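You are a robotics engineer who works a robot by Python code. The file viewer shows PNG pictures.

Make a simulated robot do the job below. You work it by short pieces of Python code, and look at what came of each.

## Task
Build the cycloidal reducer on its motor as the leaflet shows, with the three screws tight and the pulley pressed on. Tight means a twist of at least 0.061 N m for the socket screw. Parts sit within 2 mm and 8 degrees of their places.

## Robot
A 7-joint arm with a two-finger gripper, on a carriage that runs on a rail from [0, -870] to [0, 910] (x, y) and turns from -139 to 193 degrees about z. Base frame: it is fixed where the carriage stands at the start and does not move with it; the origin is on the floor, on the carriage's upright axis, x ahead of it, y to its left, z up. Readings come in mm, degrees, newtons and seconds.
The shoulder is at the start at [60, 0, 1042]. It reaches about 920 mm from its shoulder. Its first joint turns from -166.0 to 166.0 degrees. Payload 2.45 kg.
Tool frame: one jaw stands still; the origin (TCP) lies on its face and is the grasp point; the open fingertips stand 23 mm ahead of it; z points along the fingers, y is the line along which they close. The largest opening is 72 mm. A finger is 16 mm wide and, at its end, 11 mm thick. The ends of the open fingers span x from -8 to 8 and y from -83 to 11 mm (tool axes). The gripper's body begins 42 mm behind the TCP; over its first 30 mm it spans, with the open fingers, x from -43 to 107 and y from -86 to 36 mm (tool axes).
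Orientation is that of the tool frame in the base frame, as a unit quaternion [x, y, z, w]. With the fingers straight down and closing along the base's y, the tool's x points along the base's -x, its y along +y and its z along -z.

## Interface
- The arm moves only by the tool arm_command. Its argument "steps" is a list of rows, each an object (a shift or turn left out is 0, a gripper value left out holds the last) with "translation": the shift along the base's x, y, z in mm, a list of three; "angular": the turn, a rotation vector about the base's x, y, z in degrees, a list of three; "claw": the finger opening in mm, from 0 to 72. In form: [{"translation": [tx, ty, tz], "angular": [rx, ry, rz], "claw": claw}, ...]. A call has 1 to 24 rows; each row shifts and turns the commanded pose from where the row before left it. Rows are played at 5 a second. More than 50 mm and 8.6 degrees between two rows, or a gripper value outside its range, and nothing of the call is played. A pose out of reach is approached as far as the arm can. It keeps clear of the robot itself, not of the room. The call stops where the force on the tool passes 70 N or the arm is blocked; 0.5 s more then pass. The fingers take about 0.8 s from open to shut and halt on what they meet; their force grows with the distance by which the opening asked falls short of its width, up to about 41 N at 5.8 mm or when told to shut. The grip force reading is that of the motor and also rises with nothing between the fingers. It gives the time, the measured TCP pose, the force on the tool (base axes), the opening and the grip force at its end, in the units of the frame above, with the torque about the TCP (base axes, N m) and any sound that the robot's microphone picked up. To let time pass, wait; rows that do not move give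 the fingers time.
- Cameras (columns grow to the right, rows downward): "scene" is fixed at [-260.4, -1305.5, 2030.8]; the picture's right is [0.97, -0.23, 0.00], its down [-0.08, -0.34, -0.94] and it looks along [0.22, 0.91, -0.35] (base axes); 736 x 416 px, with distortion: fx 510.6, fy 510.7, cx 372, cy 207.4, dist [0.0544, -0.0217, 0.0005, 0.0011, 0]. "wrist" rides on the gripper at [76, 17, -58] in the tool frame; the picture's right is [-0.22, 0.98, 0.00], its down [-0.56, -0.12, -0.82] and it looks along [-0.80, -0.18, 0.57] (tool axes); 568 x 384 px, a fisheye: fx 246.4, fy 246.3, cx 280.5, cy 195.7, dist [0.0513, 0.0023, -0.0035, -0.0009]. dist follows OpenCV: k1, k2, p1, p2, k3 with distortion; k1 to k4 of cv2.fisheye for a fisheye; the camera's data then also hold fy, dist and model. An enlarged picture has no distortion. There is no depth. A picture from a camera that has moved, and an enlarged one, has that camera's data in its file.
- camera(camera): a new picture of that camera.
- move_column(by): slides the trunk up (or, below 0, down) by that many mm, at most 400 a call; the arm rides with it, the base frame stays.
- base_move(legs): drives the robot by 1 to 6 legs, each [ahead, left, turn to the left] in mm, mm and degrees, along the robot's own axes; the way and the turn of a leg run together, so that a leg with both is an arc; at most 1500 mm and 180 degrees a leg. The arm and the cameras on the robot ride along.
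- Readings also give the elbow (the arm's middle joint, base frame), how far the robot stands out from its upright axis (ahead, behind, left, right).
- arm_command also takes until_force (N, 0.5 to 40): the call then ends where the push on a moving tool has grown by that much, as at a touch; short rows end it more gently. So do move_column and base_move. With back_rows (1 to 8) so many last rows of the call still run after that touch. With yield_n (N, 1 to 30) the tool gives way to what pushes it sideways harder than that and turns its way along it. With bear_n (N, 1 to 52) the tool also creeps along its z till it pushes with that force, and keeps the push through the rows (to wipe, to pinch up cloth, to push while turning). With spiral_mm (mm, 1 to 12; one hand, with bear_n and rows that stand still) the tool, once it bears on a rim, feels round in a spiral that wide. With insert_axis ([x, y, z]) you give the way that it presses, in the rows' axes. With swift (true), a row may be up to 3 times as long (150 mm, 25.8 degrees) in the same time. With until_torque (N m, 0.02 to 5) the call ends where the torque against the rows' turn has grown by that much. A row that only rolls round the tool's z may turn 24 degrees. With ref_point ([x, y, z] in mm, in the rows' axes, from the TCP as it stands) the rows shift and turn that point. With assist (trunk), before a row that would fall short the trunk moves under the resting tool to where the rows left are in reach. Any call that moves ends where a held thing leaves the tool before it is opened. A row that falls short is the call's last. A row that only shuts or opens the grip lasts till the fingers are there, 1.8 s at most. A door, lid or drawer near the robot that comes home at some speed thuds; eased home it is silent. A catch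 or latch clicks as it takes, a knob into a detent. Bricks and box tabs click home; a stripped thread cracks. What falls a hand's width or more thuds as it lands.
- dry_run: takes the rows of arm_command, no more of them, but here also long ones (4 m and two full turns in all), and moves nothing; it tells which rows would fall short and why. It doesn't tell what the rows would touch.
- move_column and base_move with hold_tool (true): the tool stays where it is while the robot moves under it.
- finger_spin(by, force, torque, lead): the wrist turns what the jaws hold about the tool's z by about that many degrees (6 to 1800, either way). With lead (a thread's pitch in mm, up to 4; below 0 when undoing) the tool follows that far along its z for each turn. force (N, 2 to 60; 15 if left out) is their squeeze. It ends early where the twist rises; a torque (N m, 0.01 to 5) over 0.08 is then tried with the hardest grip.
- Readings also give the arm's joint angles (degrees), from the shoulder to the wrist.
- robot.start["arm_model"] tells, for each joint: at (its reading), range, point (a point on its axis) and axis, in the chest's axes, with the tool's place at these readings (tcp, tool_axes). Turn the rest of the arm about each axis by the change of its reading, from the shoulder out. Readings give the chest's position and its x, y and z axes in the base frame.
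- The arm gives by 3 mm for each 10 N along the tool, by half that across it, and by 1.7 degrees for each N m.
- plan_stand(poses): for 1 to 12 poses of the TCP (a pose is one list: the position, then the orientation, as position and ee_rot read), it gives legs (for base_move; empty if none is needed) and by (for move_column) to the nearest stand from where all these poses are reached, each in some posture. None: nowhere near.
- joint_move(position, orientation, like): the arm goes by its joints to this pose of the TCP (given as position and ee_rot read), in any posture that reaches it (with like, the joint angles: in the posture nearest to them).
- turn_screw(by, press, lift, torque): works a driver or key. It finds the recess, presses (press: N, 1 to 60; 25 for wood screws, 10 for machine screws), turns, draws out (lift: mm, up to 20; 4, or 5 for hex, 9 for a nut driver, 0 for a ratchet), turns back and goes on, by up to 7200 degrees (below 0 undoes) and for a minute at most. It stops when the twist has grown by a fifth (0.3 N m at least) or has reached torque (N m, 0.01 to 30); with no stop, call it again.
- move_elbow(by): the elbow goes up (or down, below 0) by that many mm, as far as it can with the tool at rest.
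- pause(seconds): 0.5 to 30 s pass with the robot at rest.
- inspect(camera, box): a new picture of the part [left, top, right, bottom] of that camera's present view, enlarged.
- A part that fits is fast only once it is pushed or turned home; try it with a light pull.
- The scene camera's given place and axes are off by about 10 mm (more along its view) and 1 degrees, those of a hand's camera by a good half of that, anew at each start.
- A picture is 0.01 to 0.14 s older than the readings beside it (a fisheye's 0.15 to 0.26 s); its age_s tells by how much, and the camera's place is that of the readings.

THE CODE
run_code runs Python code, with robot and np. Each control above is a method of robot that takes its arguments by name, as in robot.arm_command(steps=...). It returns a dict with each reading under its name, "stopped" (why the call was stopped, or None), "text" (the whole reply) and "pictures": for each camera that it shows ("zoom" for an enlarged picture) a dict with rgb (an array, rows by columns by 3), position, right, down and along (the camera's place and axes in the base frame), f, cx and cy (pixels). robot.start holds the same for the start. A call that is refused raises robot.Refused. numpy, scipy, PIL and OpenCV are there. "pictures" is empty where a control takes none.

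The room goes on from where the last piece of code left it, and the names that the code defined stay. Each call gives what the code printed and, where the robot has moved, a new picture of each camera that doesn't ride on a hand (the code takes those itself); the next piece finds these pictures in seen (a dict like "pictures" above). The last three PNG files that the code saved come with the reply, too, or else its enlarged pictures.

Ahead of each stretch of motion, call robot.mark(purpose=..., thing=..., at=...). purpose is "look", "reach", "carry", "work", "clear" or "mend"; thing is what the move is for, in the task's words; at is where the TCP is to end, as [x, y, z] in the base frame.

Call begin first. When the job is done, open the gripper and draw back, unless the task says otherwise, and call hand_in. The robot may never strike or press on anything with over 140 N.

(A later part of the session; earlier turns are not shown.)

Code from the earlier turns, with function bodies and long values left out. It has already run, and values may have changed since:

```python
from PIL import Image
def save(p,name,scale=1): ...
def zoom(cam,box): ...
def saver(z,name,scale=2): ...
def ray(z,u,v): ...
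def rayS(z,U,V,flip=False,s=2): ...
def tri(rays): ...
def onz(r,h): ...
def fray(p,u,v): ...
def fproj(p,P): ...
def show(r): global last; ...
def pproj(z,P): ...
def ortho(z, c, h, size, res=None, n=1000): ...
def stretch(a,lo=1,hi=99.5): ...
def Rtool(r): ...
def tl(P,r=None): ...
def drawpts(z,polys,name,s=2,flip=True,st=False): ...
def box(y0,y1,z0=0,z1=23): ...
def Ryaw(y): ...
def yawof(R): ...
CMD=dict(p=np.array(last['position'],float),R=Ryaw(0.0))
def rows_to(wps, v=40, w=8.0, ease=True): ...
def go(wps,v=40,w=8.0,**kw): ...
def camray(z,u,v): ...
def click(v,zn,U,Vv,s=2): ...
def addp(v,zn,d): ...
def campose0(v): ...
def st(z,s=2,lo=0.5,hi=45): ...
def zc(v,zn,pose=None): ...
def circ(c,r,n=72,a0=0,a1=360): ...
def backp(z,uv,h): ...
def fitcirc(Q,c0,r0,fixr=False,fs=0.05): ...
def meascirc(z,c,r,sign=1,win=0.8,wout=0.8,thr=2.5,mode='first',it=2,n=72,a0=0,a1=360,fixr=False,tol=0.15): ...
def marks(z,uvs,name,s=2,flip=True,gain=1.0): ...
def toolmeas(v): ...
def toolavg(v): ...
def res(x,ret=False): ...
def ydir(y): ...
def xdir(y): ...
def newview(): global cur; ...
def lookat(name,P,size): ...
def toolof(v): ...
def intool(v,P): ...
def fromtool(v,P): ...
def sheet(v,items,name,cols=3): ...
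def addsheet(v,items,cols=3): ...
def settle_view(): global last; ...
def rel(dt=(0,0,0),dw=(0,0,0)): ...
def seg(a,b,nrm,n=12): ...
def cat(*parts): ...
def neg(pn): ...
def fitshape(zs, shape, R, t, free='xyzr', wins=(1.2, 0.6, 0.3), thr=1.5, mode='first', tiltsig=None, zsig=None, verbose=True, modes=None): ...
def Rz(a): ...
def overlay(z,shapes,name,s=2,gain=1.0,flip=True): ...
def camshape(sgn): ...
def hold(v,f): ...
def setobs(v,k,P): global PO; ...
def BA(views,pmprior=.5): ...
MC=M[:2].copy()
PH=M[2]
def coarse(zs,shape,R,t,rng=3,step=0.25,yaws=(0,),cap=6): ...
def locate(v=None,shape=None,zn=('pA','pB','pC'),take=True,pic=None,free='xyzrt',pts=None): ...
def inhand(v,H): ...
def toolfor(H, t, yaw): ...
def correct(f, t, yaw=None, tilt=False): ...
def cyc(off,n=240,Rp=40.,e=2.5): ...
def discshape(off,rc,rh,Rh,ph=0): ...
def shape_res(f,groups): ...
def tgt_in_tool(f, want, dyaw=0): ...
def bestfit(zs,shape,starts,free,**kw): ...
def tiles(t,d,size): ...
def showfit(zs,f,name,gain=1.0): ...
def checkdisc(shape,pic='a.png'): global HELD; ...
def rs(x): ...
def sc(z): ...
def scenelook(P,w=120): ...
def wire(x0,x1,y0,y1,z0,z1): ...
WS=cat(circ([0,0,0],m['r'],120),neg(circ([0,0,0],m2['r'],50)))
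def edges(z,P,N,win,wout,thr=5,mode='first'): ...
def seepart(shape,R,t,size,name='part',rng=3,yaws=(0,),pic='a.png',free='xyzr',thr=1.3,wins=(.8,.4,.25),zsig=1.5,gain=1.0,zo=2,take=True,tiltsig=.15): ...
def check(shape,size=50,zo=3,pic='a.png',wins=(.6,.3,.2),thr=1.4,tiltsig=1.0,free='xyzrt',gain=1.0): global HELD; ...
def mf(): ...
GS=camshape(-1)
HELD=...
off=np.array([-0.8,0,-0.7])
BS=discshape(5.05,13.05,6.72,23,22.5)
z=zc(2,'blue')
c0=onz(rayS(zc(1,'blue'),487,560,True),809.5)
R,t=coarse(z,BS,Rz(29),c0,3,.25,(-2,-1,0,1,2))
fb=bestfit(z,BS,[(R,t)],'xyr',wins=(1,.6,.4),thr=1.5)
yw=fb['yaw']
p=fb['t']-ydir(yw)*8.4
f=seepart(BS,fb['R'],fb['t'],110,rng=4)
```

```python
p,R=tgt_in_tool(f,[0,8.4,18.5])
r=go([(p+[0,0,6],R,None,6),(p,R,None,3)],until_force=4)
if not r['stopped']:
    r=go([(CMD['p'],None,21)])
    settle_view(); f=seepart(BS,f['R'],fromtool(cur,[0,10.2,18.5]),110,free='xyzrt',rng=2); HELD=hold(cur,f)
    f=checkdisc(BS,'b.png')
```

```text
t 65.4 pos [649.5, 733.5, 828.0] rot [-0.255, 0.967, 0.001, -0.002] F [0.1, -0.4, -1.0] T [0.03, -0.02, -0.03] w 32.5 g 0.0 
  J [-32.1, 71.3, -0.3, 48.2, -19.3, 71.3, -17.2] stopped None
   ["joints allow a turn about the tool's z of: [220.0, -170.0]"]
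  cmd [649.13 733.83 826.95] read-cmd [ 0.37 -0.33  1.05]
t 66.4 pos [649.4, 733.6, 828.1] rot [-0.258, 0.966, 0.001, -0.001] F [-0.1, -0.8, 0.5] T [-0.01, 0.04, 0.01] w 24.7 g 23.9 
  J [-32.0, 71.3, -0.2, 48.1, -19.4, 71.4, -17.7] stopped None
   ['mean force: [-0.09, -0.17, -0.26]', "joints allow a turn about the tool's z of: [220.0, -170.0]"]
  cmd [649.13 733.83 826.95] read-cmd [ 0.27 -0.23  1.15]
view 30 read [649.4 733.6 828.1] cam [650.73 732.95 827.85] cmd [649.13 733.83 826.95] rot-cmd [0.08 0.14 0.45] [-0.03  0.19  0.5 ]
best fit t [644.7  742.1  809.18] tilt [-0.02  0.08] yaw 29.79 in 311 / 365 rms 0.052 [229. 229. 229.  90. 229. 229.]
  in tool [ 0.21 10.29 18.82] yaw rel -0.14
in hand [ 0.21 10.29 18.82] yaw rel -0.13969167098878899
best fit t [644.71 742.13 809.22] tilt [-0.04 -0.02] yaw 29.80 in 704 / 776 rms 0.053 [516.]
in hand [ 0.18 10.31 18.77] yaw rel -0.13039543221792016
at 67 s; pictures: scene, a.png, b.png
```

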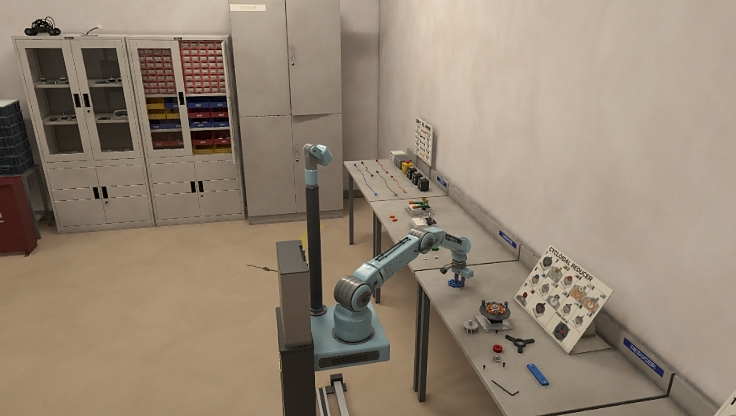

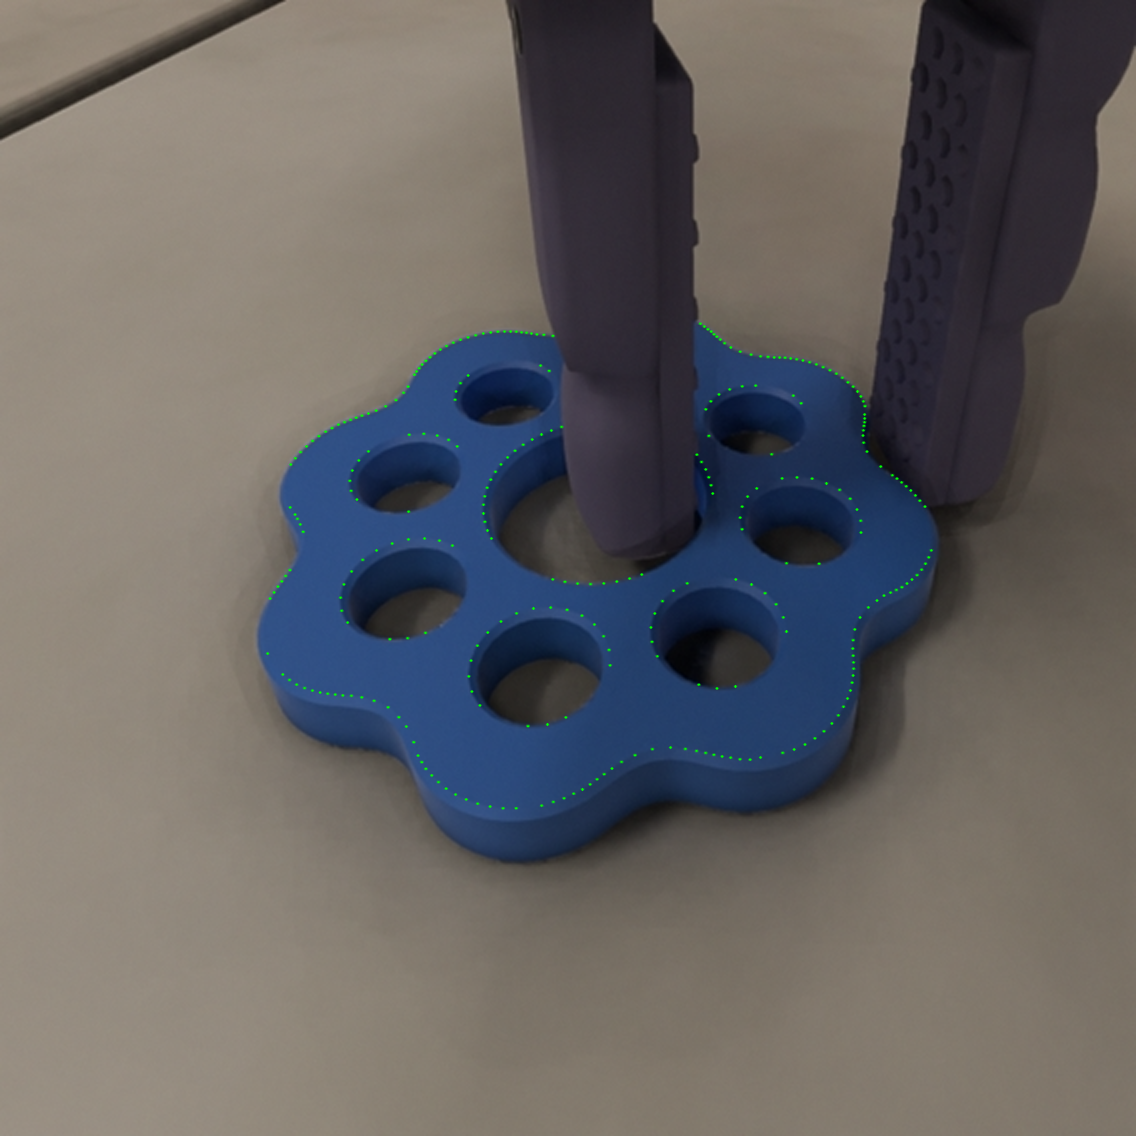

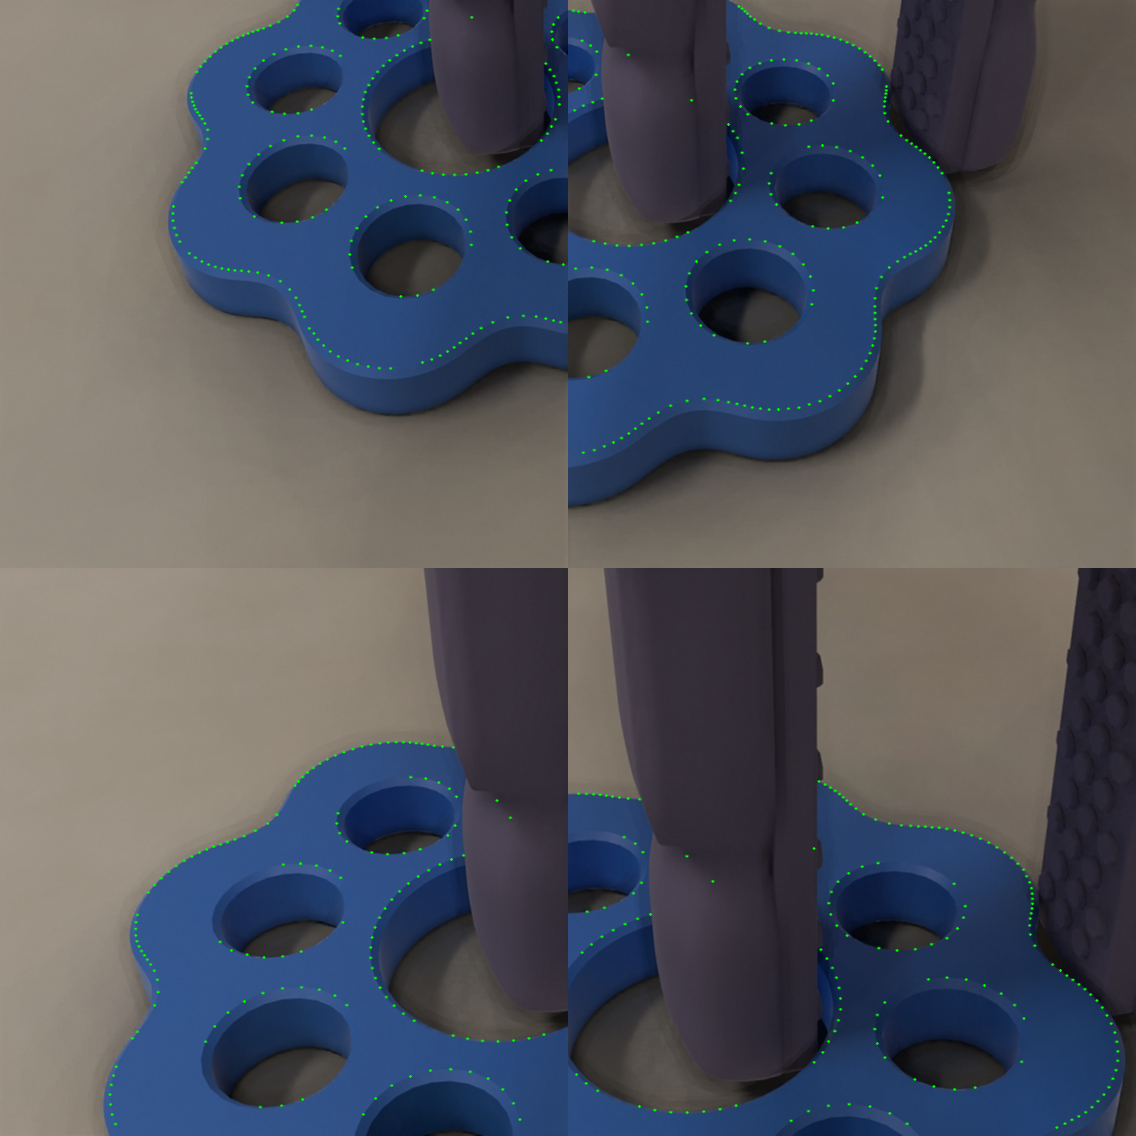

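```python
BT=np.array([MC[0]+0.05,MC[1]+2.6]); BY=22.5+PH+0.4
robot.mark(purpose='carry',thing='blue cycloidal disc',at=[682,385,916])
p,yw=toolfor(HELD,[*BT,901.5],BY); print(p,yw)
off=np.array([-0.8,-0.5,-0.5])
r=go([(rel(dw=(0,0,12)),None,None,12),([652,705,880],28),([672,520,945],25),(p+off+[-1,25,24],yw-.15),(p+off+[0,3,11],yw-.15,None,25),(p+off,yw-.15,None,11)])
settle_view(); locate(pic='b.png'); f=checkdisc(BS); print('off',f['t'][:2]-BT,f['yaw']-BY)
```

```text
[682.46 384.74 920.27] 23.248596003925307
t 70.3 pos [682.4, 384.0, 919.8] rot [-0.201, 0.98, 0.0, 0.003] F [0.2, -0.6, -0.1] T [0.03, -0.03, 0.01] w 24.7 g 23.7 
  J [-1.8, 51.3, 0.1, 75.6, -16.7, 61.9, -37.9] stopped None
   ["joints allow a turn about the tool's z of: [300.0, -160.0]"]
  cmd [681.66 384.24 919.77] read-cmd [ 0.74 -0.24  0.03]
view 31 read [682.5 384.1 919.5] cam [684.48 384.61 920.95] cmd [681.66 384.24 919.77] rot-cmd [ 0.05 -0.22  0.22] [ 0.04 -0.19  0.12]
motor seen at [-0.42 -1.21  0.47] [-0.07  0.25 -0.02] in [5, 94, 82] rms 0.048
  tool at [683.8  385.53 919.78] cmd-true [-2.14 -1.3  -0.  ] yaw 23.29 tilt [ 0.12 -0.45 -0.  ]
best fit t [679.72 394.98 900.96] tilt [-0.21 -0.6 ] yaw 23.19 in 722 / 800 rms 0.048 [559.]
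in hand [ 0.16 10.32 18.8 ] yaw rel -0.09825108672791671
off [1.49 0.84] 0.06976940386329744
at 71 s; pictures: scene, b.png, a.png
```

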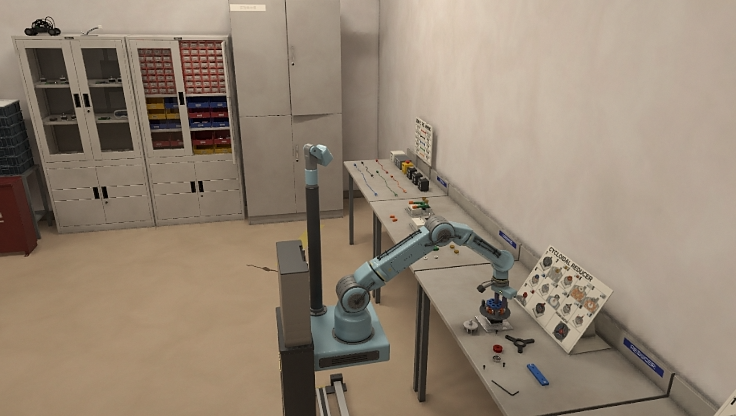

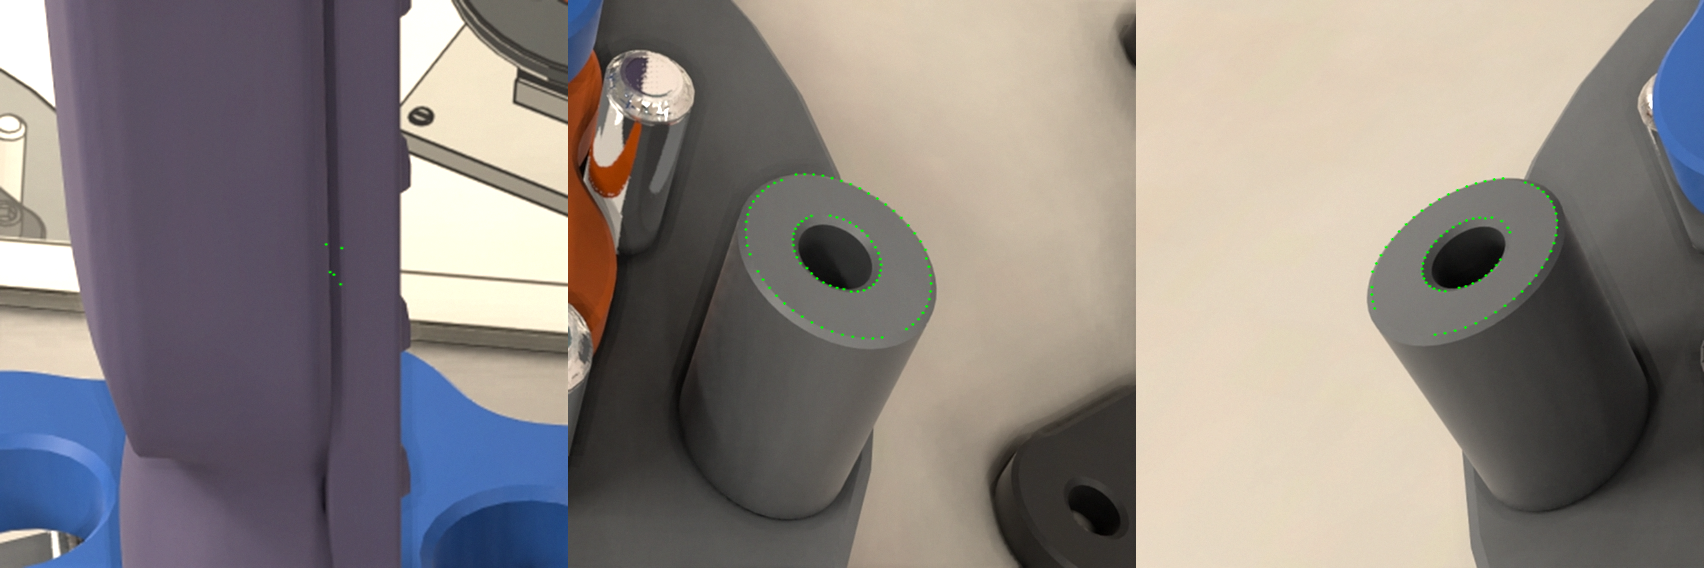

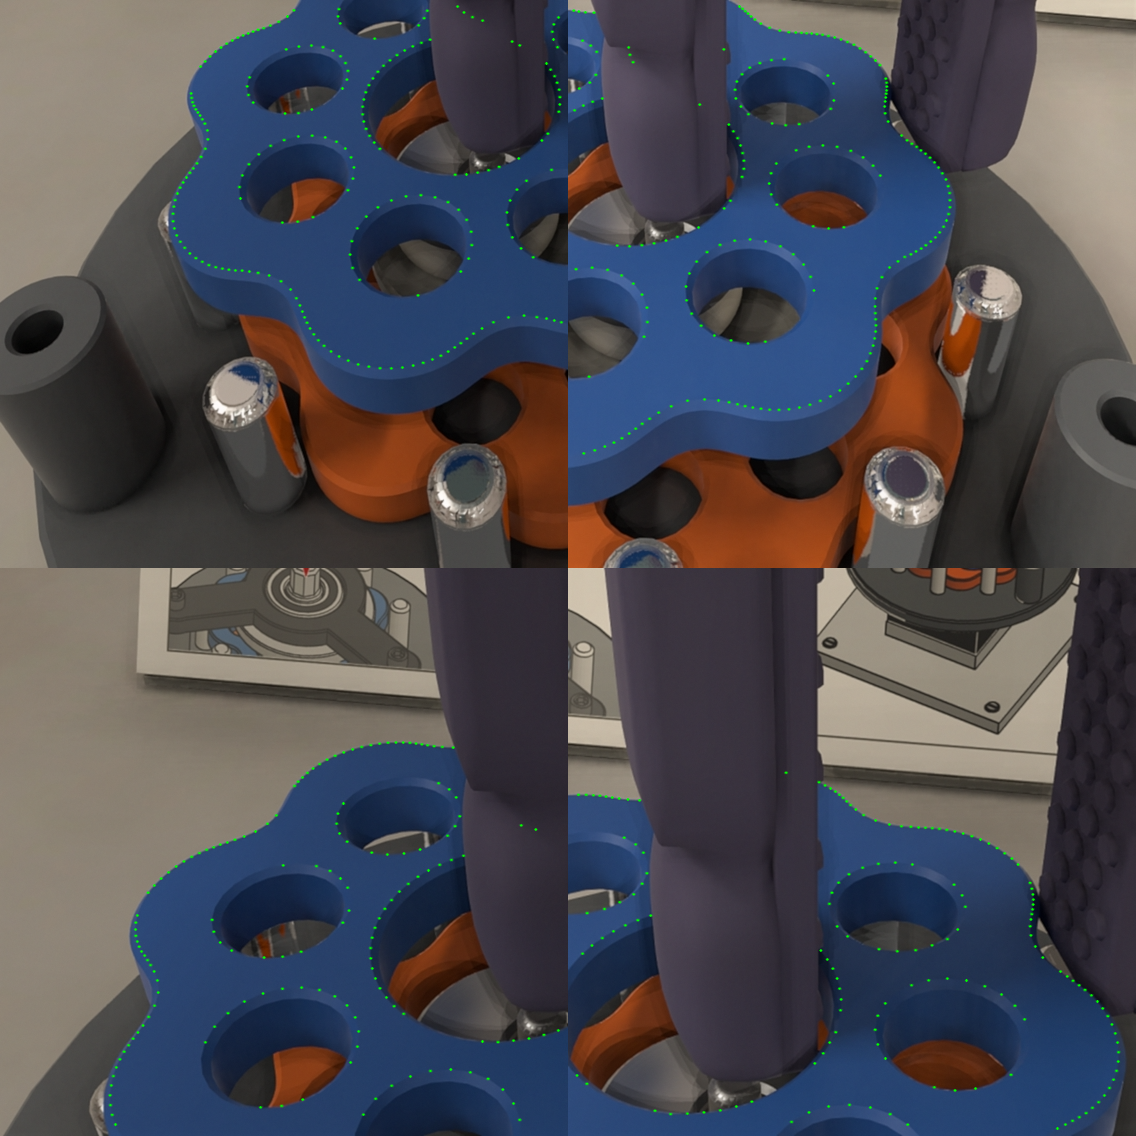

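```python
aim=BT+ydir(23)[:2]*0.2
p,R=correct(f,[*aim,896.4],BY)
r=go([(p+[0,0,2.8],R),(p,R,None,1.4)])
settle_view(); locate(); f=checkdisc(BS); print('off',f['t'][:2]-BT,f['yaw']-BY,mf())
```

```text
t 71.7 pos [681.8, 383.5, 915.2] rot [-0.202, 0.979, 0.001, 0.001] F [0.0, -0.2, 0.1] T [0.01, 0.04, 0.03] w 24.7 g 23.6 
  J [-1.6, 51.3, 0.2, 76.5, -16.4, 60.8, -37.7] stopped None
   ["joints allow a turn about the tool's z of: [300.0, -160.0]"]
  cmd [680.08 383.57 915.21] read-cmd [ 1.72 -0.07 -0.01]
view 32 read [681.8 383.6 915.2] cam [681.73 381.49 915.77] cmd [680.08 383.57 915.21] rot-cmd [ 0.05 -0.22  0.29] [ 0.02 -0.12  0.12]
motor seen at [ 0.49 -1.37  0.18] [-0.06  0.08 -0.03] in [3, 93, 84] rms 0.046
  tool at [681.25 383.9  915.3 ] cmd-true [-1.17 -0.33 -0.09] yaw 23.26 tilt [ 0.1  -0.25 -0.  ]
best fit t [677.12 393.35 896.51] tilt [-0.12 -0.33] yaw 23.18 in 729 / 804 rms 0.048 [562.]
in hand [ 0.16 10.32 18.79] yaw rel -0.08486027957287945
off [-1.12 -0.79] 0.05991945474054816 ['mean force: [0.73, 0.03, 0.6]']
at 72 s; pictures: scene, a.png
```

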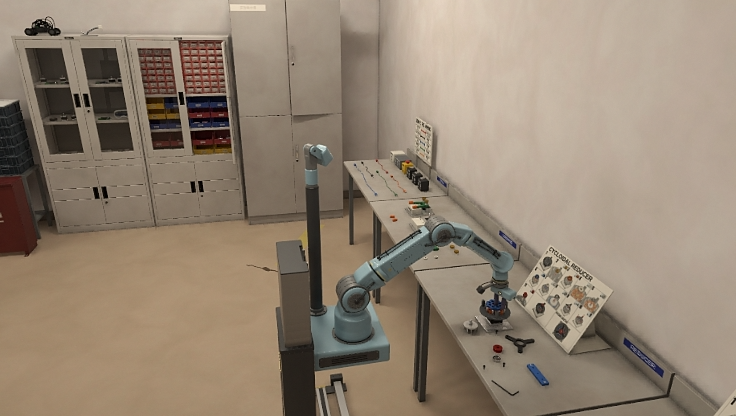

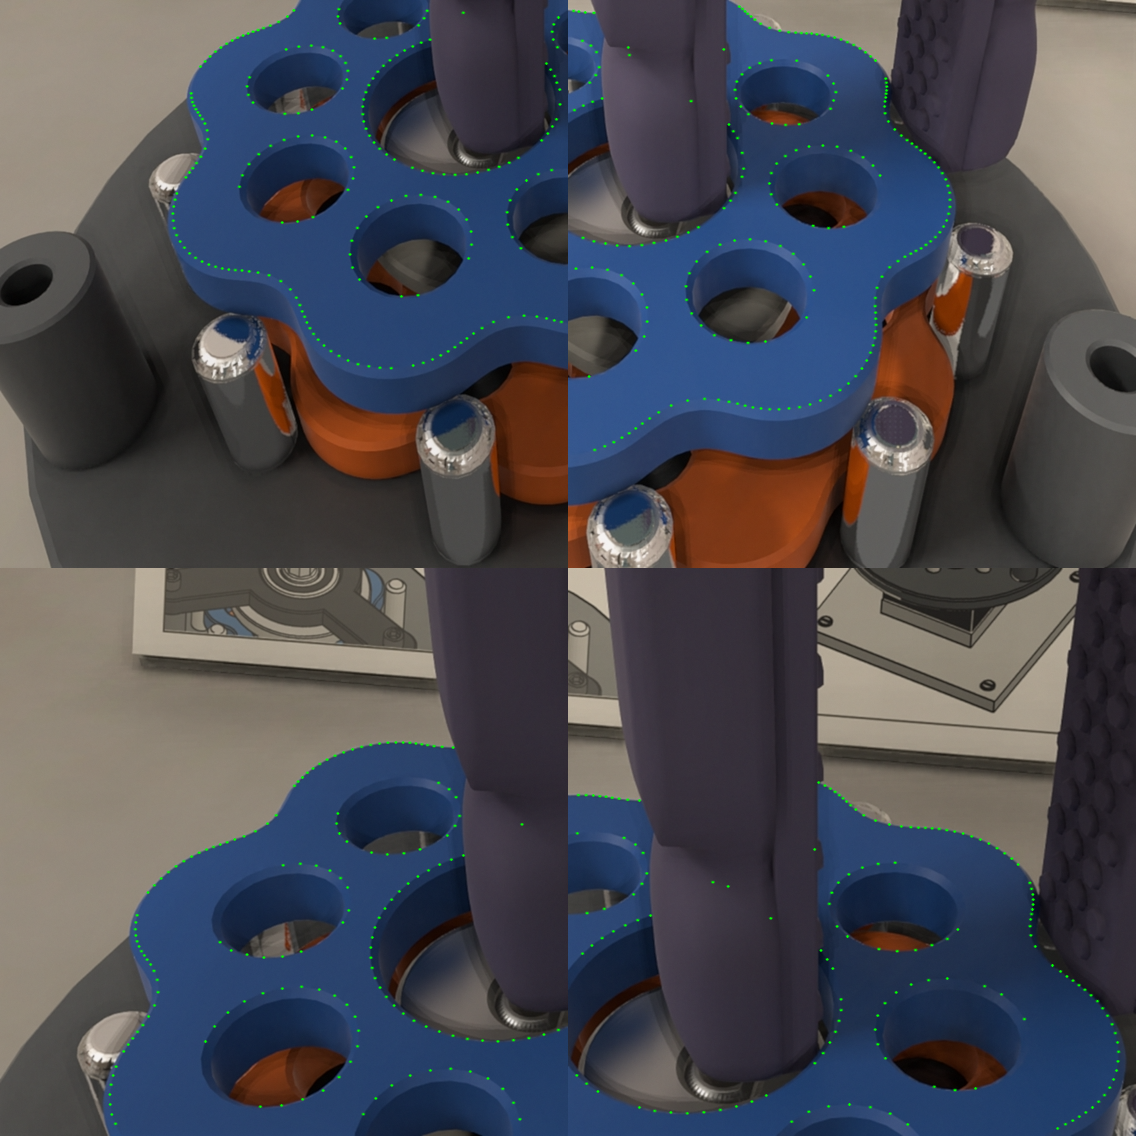

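```python
r=go([(CMD['p']+[0.7,0.65,0],None)])
settle_view(); locate(); f=checkdisc(BS); print('off',f['t'][:2]-BT,f['yaw']-BY,mf())
```

```text
t 72.8 pos [681.2, 384.5, 915.6] rot [-0.202, 0.979, 0.0, 0.002] F [-0.8, -0.7, 0.0] T [0.0, -0.01, 0.01] w 24.7 g 24.1 
  J [-1.7, 51.4, 0.1, 76.2, -16.4, 61.0, -37.6] stopped None
   ["joints allow a turn about the tool's z of: [300.0, -160.0]"]
  cmd [680.78 384.22 915.21] read-cmd [0.42 0.28 0.39]
view 33 read [681.2 384.6 915.6] cam [681.65 384.17 915.44] cmd [680.78 384.22 915.21] rot-cmd [ 0.05 -0.22  0.29] [ 0.12 -0.16  0.17]
motor seen at [-0.7  -0.58 -0.22] [-0.04  0.34 -0.03] in [6, 87, 86] rms 0.048
  tool at [682.01 384.95 915.76] cmd-true [-1.23 -0.73 -0.55] yaw 23.29 tilt [ 0.12 -0.54 -0.  ]
best fit t [677.96 394.41 896.96] tilt [-0.21 -0.59] yaw 23.21 in 721 / 800 rms 0.046 [563.]
in hand [ 0.16 10.32 18.79] yaw rel -0.08095033828986331
off [-0.27  0.27] 0.094299542046965 ['mean force: [-0.11, 0.3, -0.42]']
at 73 s; pictures: scene, a.png
```

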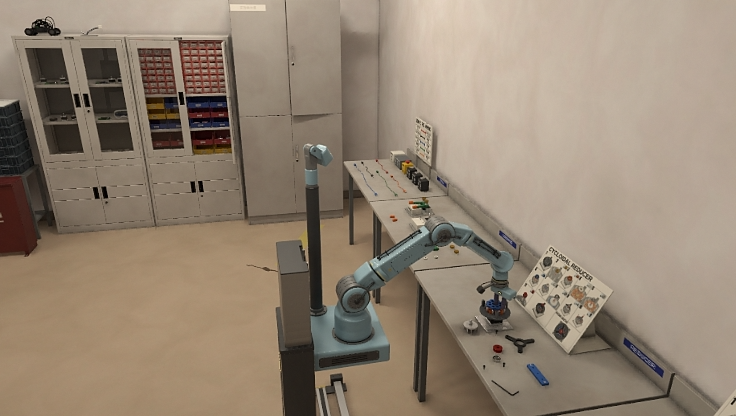

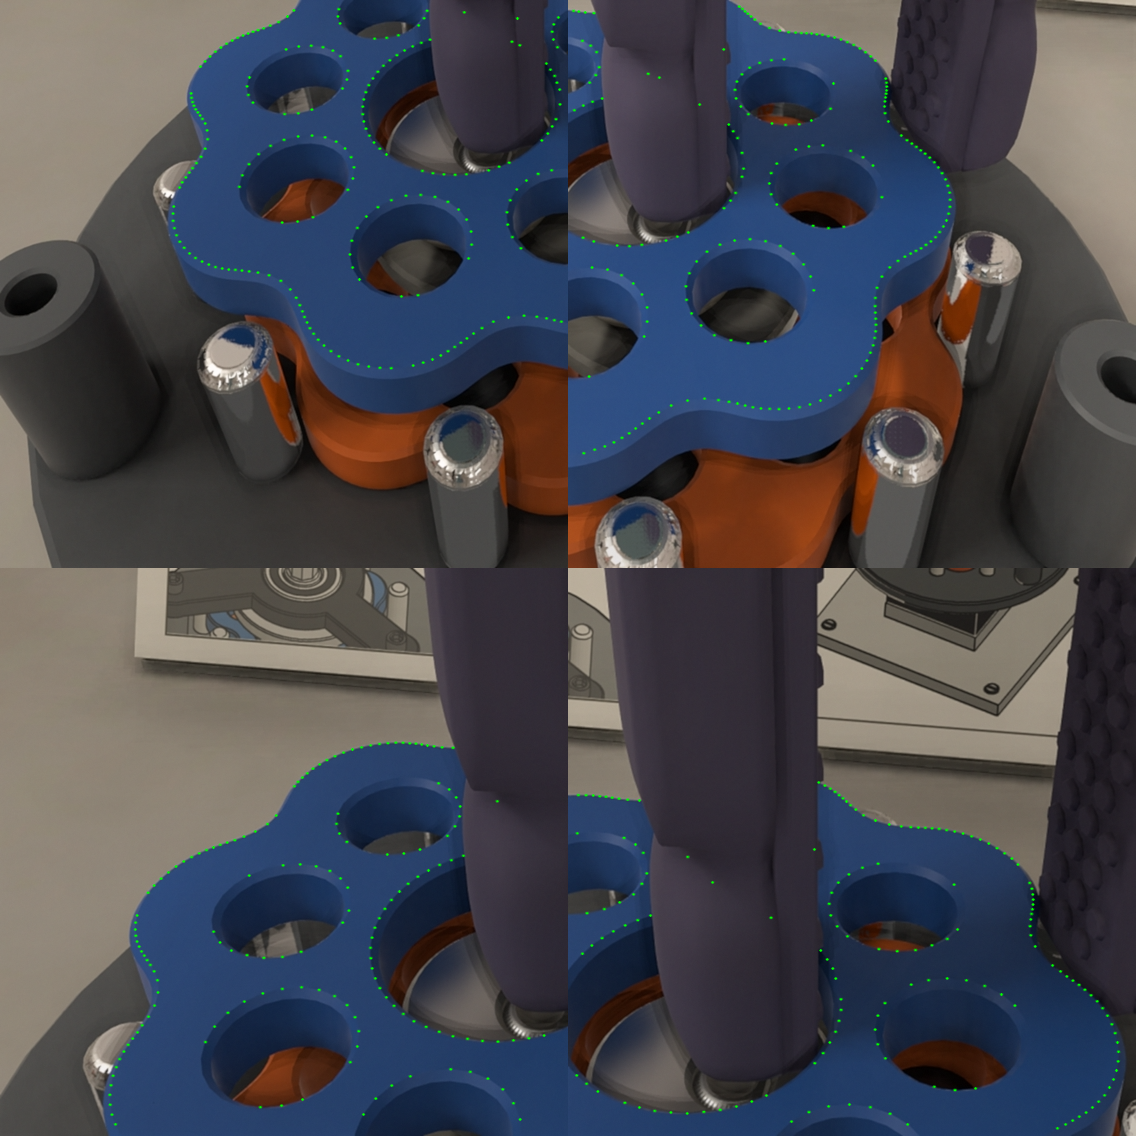

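```python
r=robot.arm_command(steps=[dict(claw=24.3),dict(claw=24.3),dict(claw=30)]); show(r)
settle_view(); locate()
z=lookat('disc',[*BT,886],115); saver(z,'a.png')
zs=tiles([*BT,887.5],19,58); fB=bestfit(zs,BS,[(Rz(BY+a),np.array([*BT,887.4])+d) for a in (-1.5,0,1.5) for d in ([0,0,0],[.4,0,0],[-.4,0,0])],'xyzrt',wins=(.7,.4,.25,.2),thr=1.2,tiltsig=2); print(fB['t'][:2]-MC,fB['yaw']-22.5)
```

```text
t 74.5 pos [681.2, 384.6, 915.7] rot [-0.202, 0.979, 0.0, 0.002] F [0.3, 0.1, 0.3] T [-0.01, -0.01, 0.03] w 30.3 g 0.0 
  J [-1.7, 51.4, 0.1, 76.2, -16.4, 61.0, -37.6] stopped None
   ['mean force: [0.17, -0.09, -0.38]', "joints allow a turn about the tool's z of: [300.0, -160.0]"]
view 34 read [681.2 384.6 915.7] cam [681.77 384.17 915.45] cmd [680.78 384.22 915.21] rot-cmd [ 0.05 -0.22  0.29] [ 0.12 -0.17  0.17]
motor seen at [-0.7  -0.52 -0.07] [-0.    0.02 -0.04] in [6, 90, 89] rms 0.052
  tool at [682.18 384.9  915.65] cmd-true [-1.4  -0.68 -0.44] yaw 23.30 tilt [ 0.09 -0.22 -0.  ]
best fit t [678.81 393.69 887.11] tilt [ 0.03 -0.06] yaw 23.09 in 667 / 751 rms 0.052 [493. 494. 496. 494. 495. 493. 493. 494. 495.]
[0.63 2.15] 0.5935862404917316
at 75 s; pictures: scene, a.png
```

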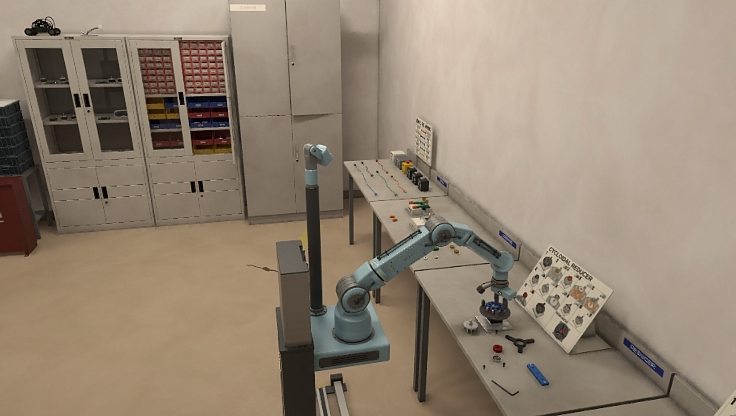

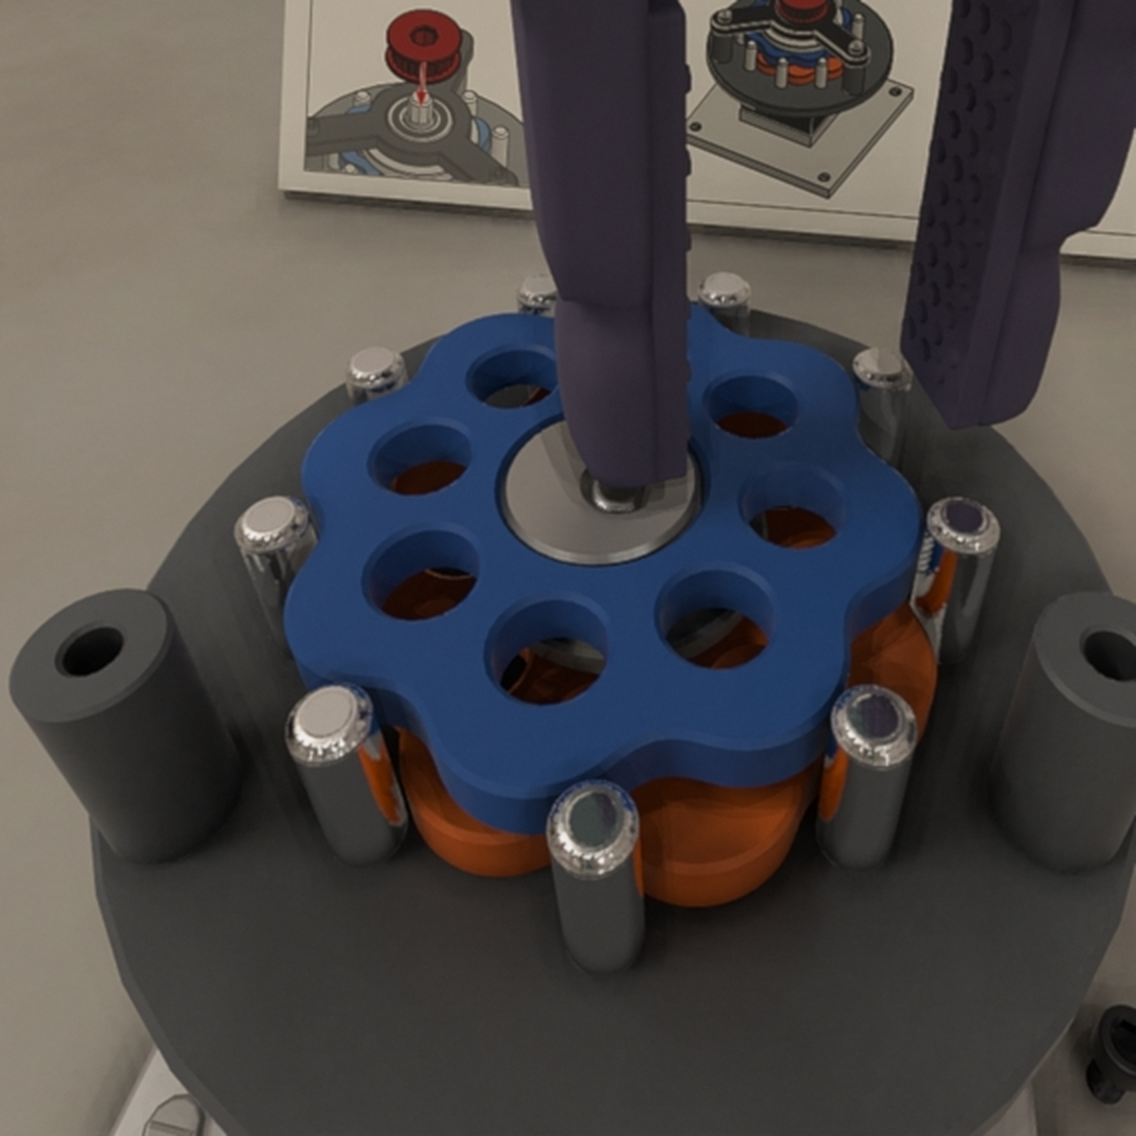

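```python
P,e=tri([rayS(zc(1,'grey'),623,520,True),rayS(zc(2,'carrier'),248*2,(722-568)*2,True)]); print('top',P,e); CT=P
z=lookat('carrier',CT-[0,0,25],90); saver(z,'a.png'); saver(zc(26,'carrier'),'b.png')
Image.fromarray(np.hstack([ortho(zc(2,'carrier'),CT,h,80,n=800) for h in (826,802)])).save('c.png')
```

```text
top [564.07 372.15 845.69] [0.21, 0.21]
at 75 s; pictures: a.png, b.png, c.png
```

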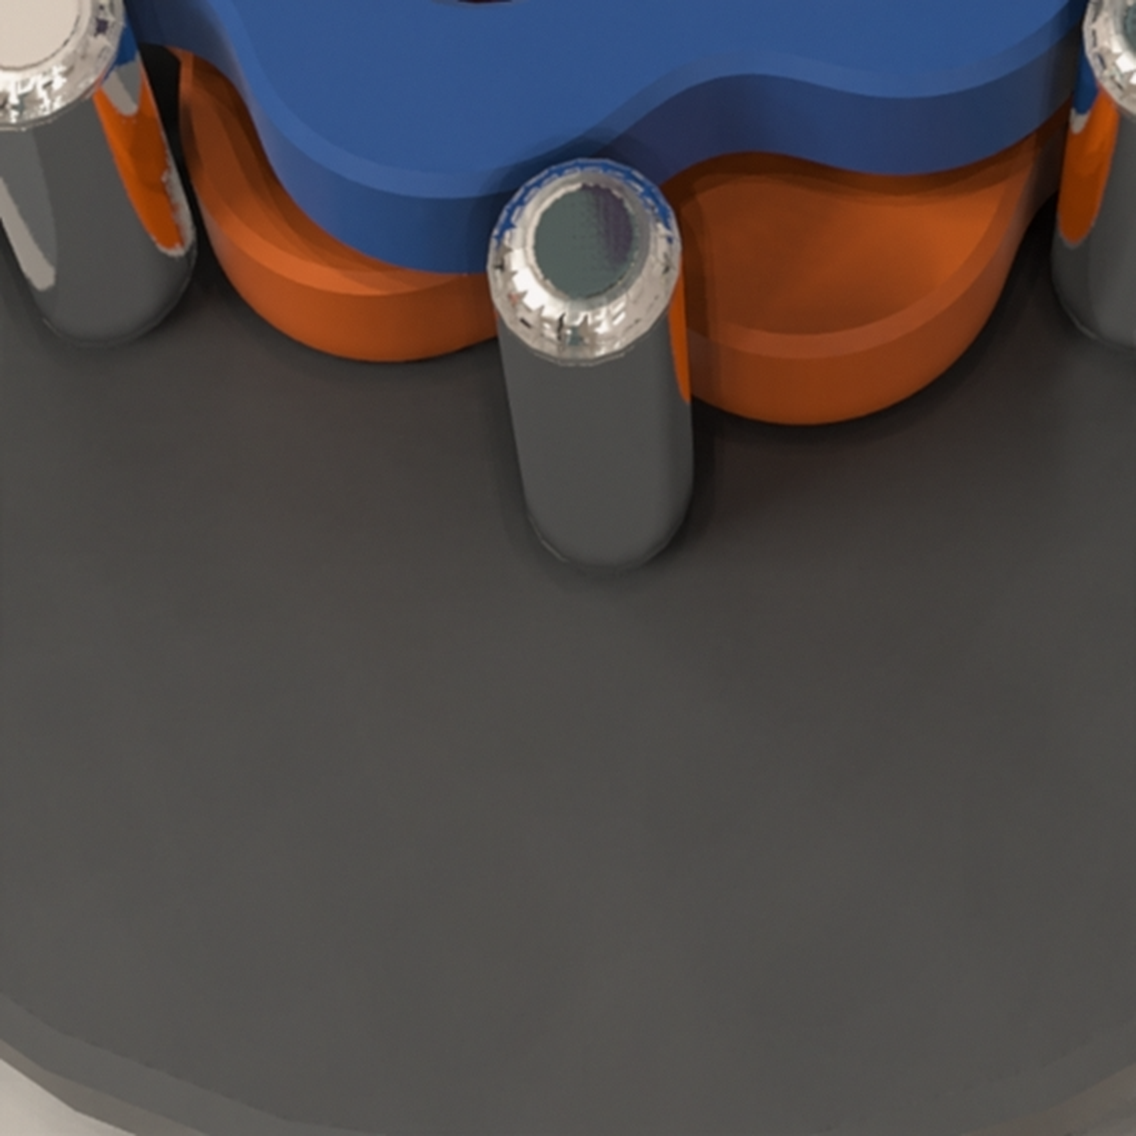

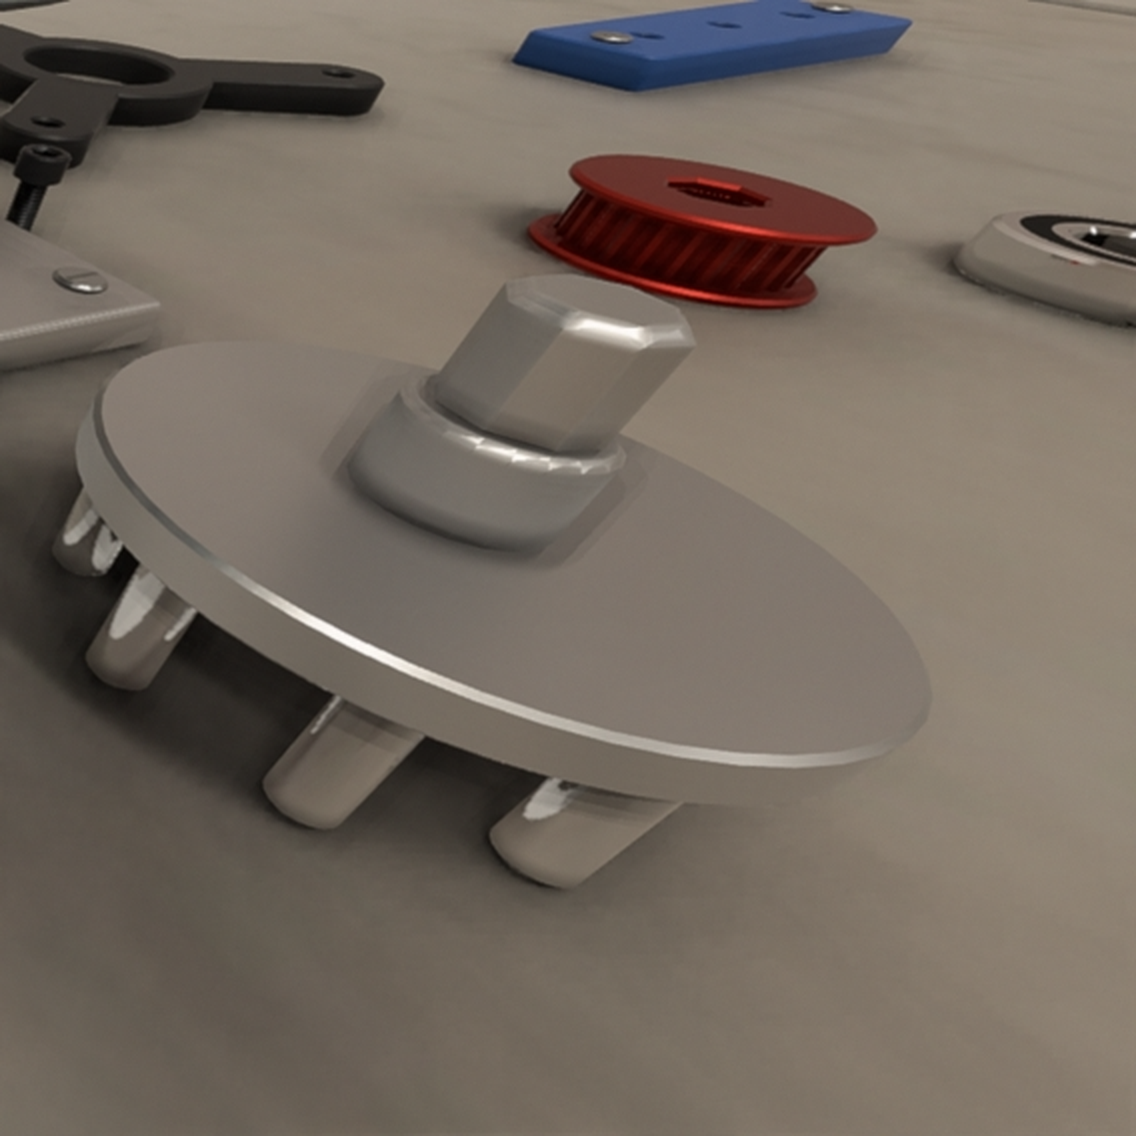

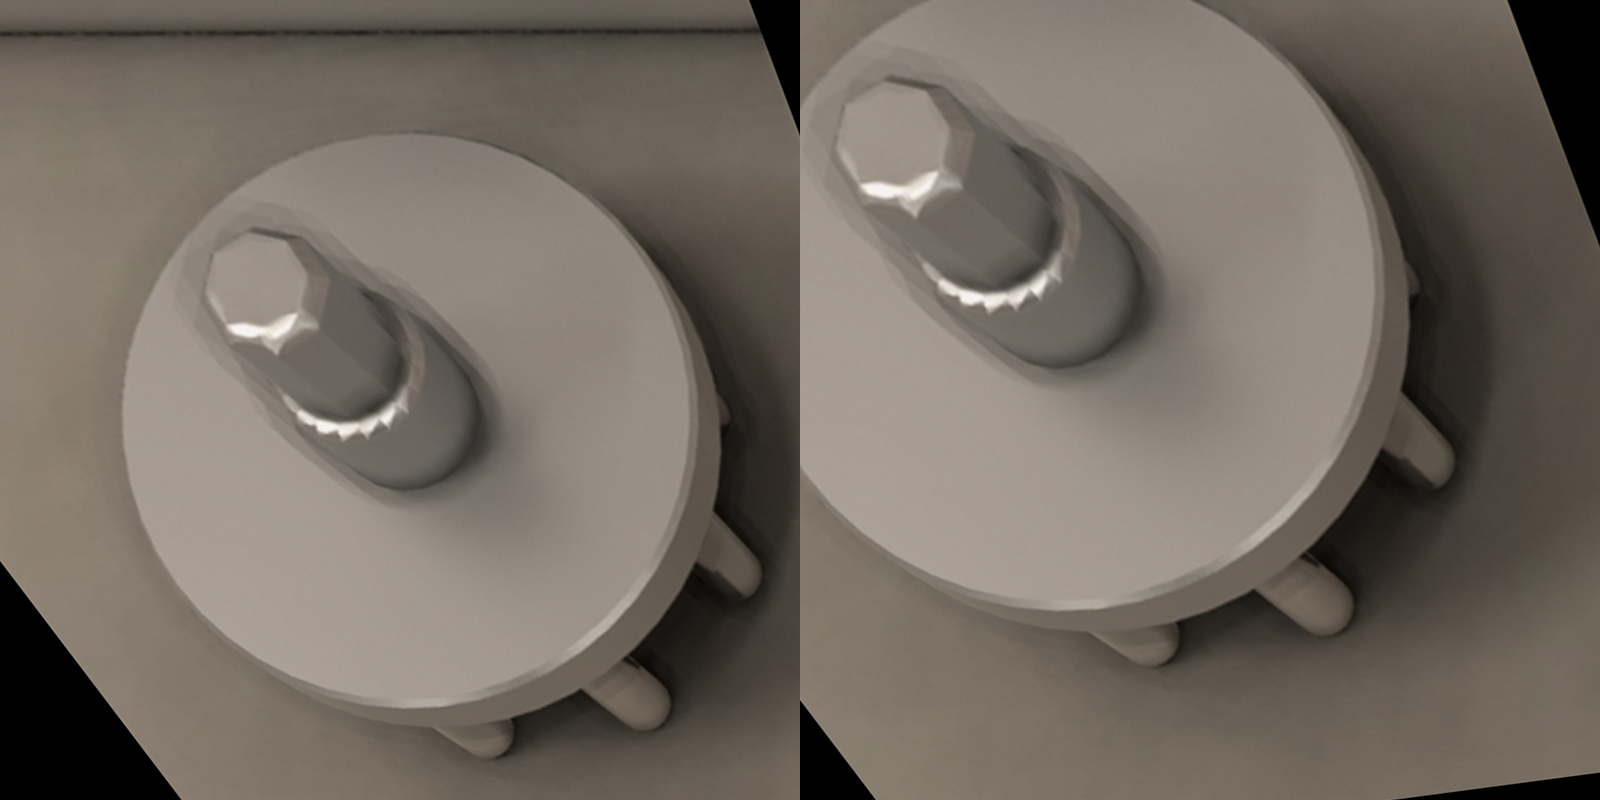

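```python
z=zc(2,'carrier')
for h in (823.5,824.5,825.5):
    m=meascirc(z,[CT[0],CT[1],h],28.4,win=1.5,wout=1.5,thr=1.5,n=120); print(h,m['c'][:2]-CT[:2],m['r'],m['frac'])
robot.mark(purpose='clear',thing='blue cycloidal disc',at=[681,384,935])
r=go([(rel(dw=(0,0,16)),None,None,16)])
yw=31; p=CT+ydir(yw)*8; p[2]=845.7+23+5
robot.mark(purpose='reach',thing='output carrier',at=[float(p[0]),float(p[1]),858])
r=go([([640,381,936],26,20),(p+[12,0,42],yw),(p+[0,0,14],yw),(p,yw,None,14)])
settle_view()
z=lookat('carrier',CT-[0,0,25],95); saver(z,'a.png')
z=lookat('stub',CT-[0,0,5],35); Image.fromarray(ortho(z,CT,845.7,24)).save('b.png')
```

```text
823.5 [-0.3   0.93] 28.64785606934881 0.9416666666666667
824.5 [-0.85  0.32] 28.515317302389217 0.9416666666666667
825.5 [-1.39 -0.29] 28.383314048633583 0.9416666666666667
t 75.7 pos [682.1, 384.2, 931.2] rot [-0.202, 0.979, 0.0, 0.002] F [-0.6, 0.2, 0.2] T [-0.02, 0.01, -0.04] w 30.3 g 0.1 
  J [-1.8, 50.2, 0.1, 75.7, -17.0, 63.1, -38.3] stopped None
   ["joints allow a turn about the tool's z of: [300.0, -150.0]"]
  cmd [680.78 384.22 931.21] read-cmd [ 1.32 -0.02 -0.01]
t 77.3 pos [562.3, 379.3, 873.4] rot [-0.268, 0.963, 0.001, 0.001] F [0.3, -0.1, 0.8] T [0.01, -0.01, 0.02] w 20.1 g 0.0 
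  J [-0.8, 42.7, 1.3, 106.8, -10.3, 35.3, -37.3] stopped None
   ["joints allow a turn about the tool's z of: [330.0, -170.0]"]
  cmd [559.95 379.01 873.7 ] read-cmd [ 2.35  0.29 -0.3 ]
view 35 read [562.5 379.2 873.6] cam [562.23 376.31 874.07] cmd [559.95 379.01 873.7 ] rot-cmd [ 0.14 -0.08  0.1 ] [0.19 0.01 0.17]
at 78 s; pictures: scene, a.png, b.png
```

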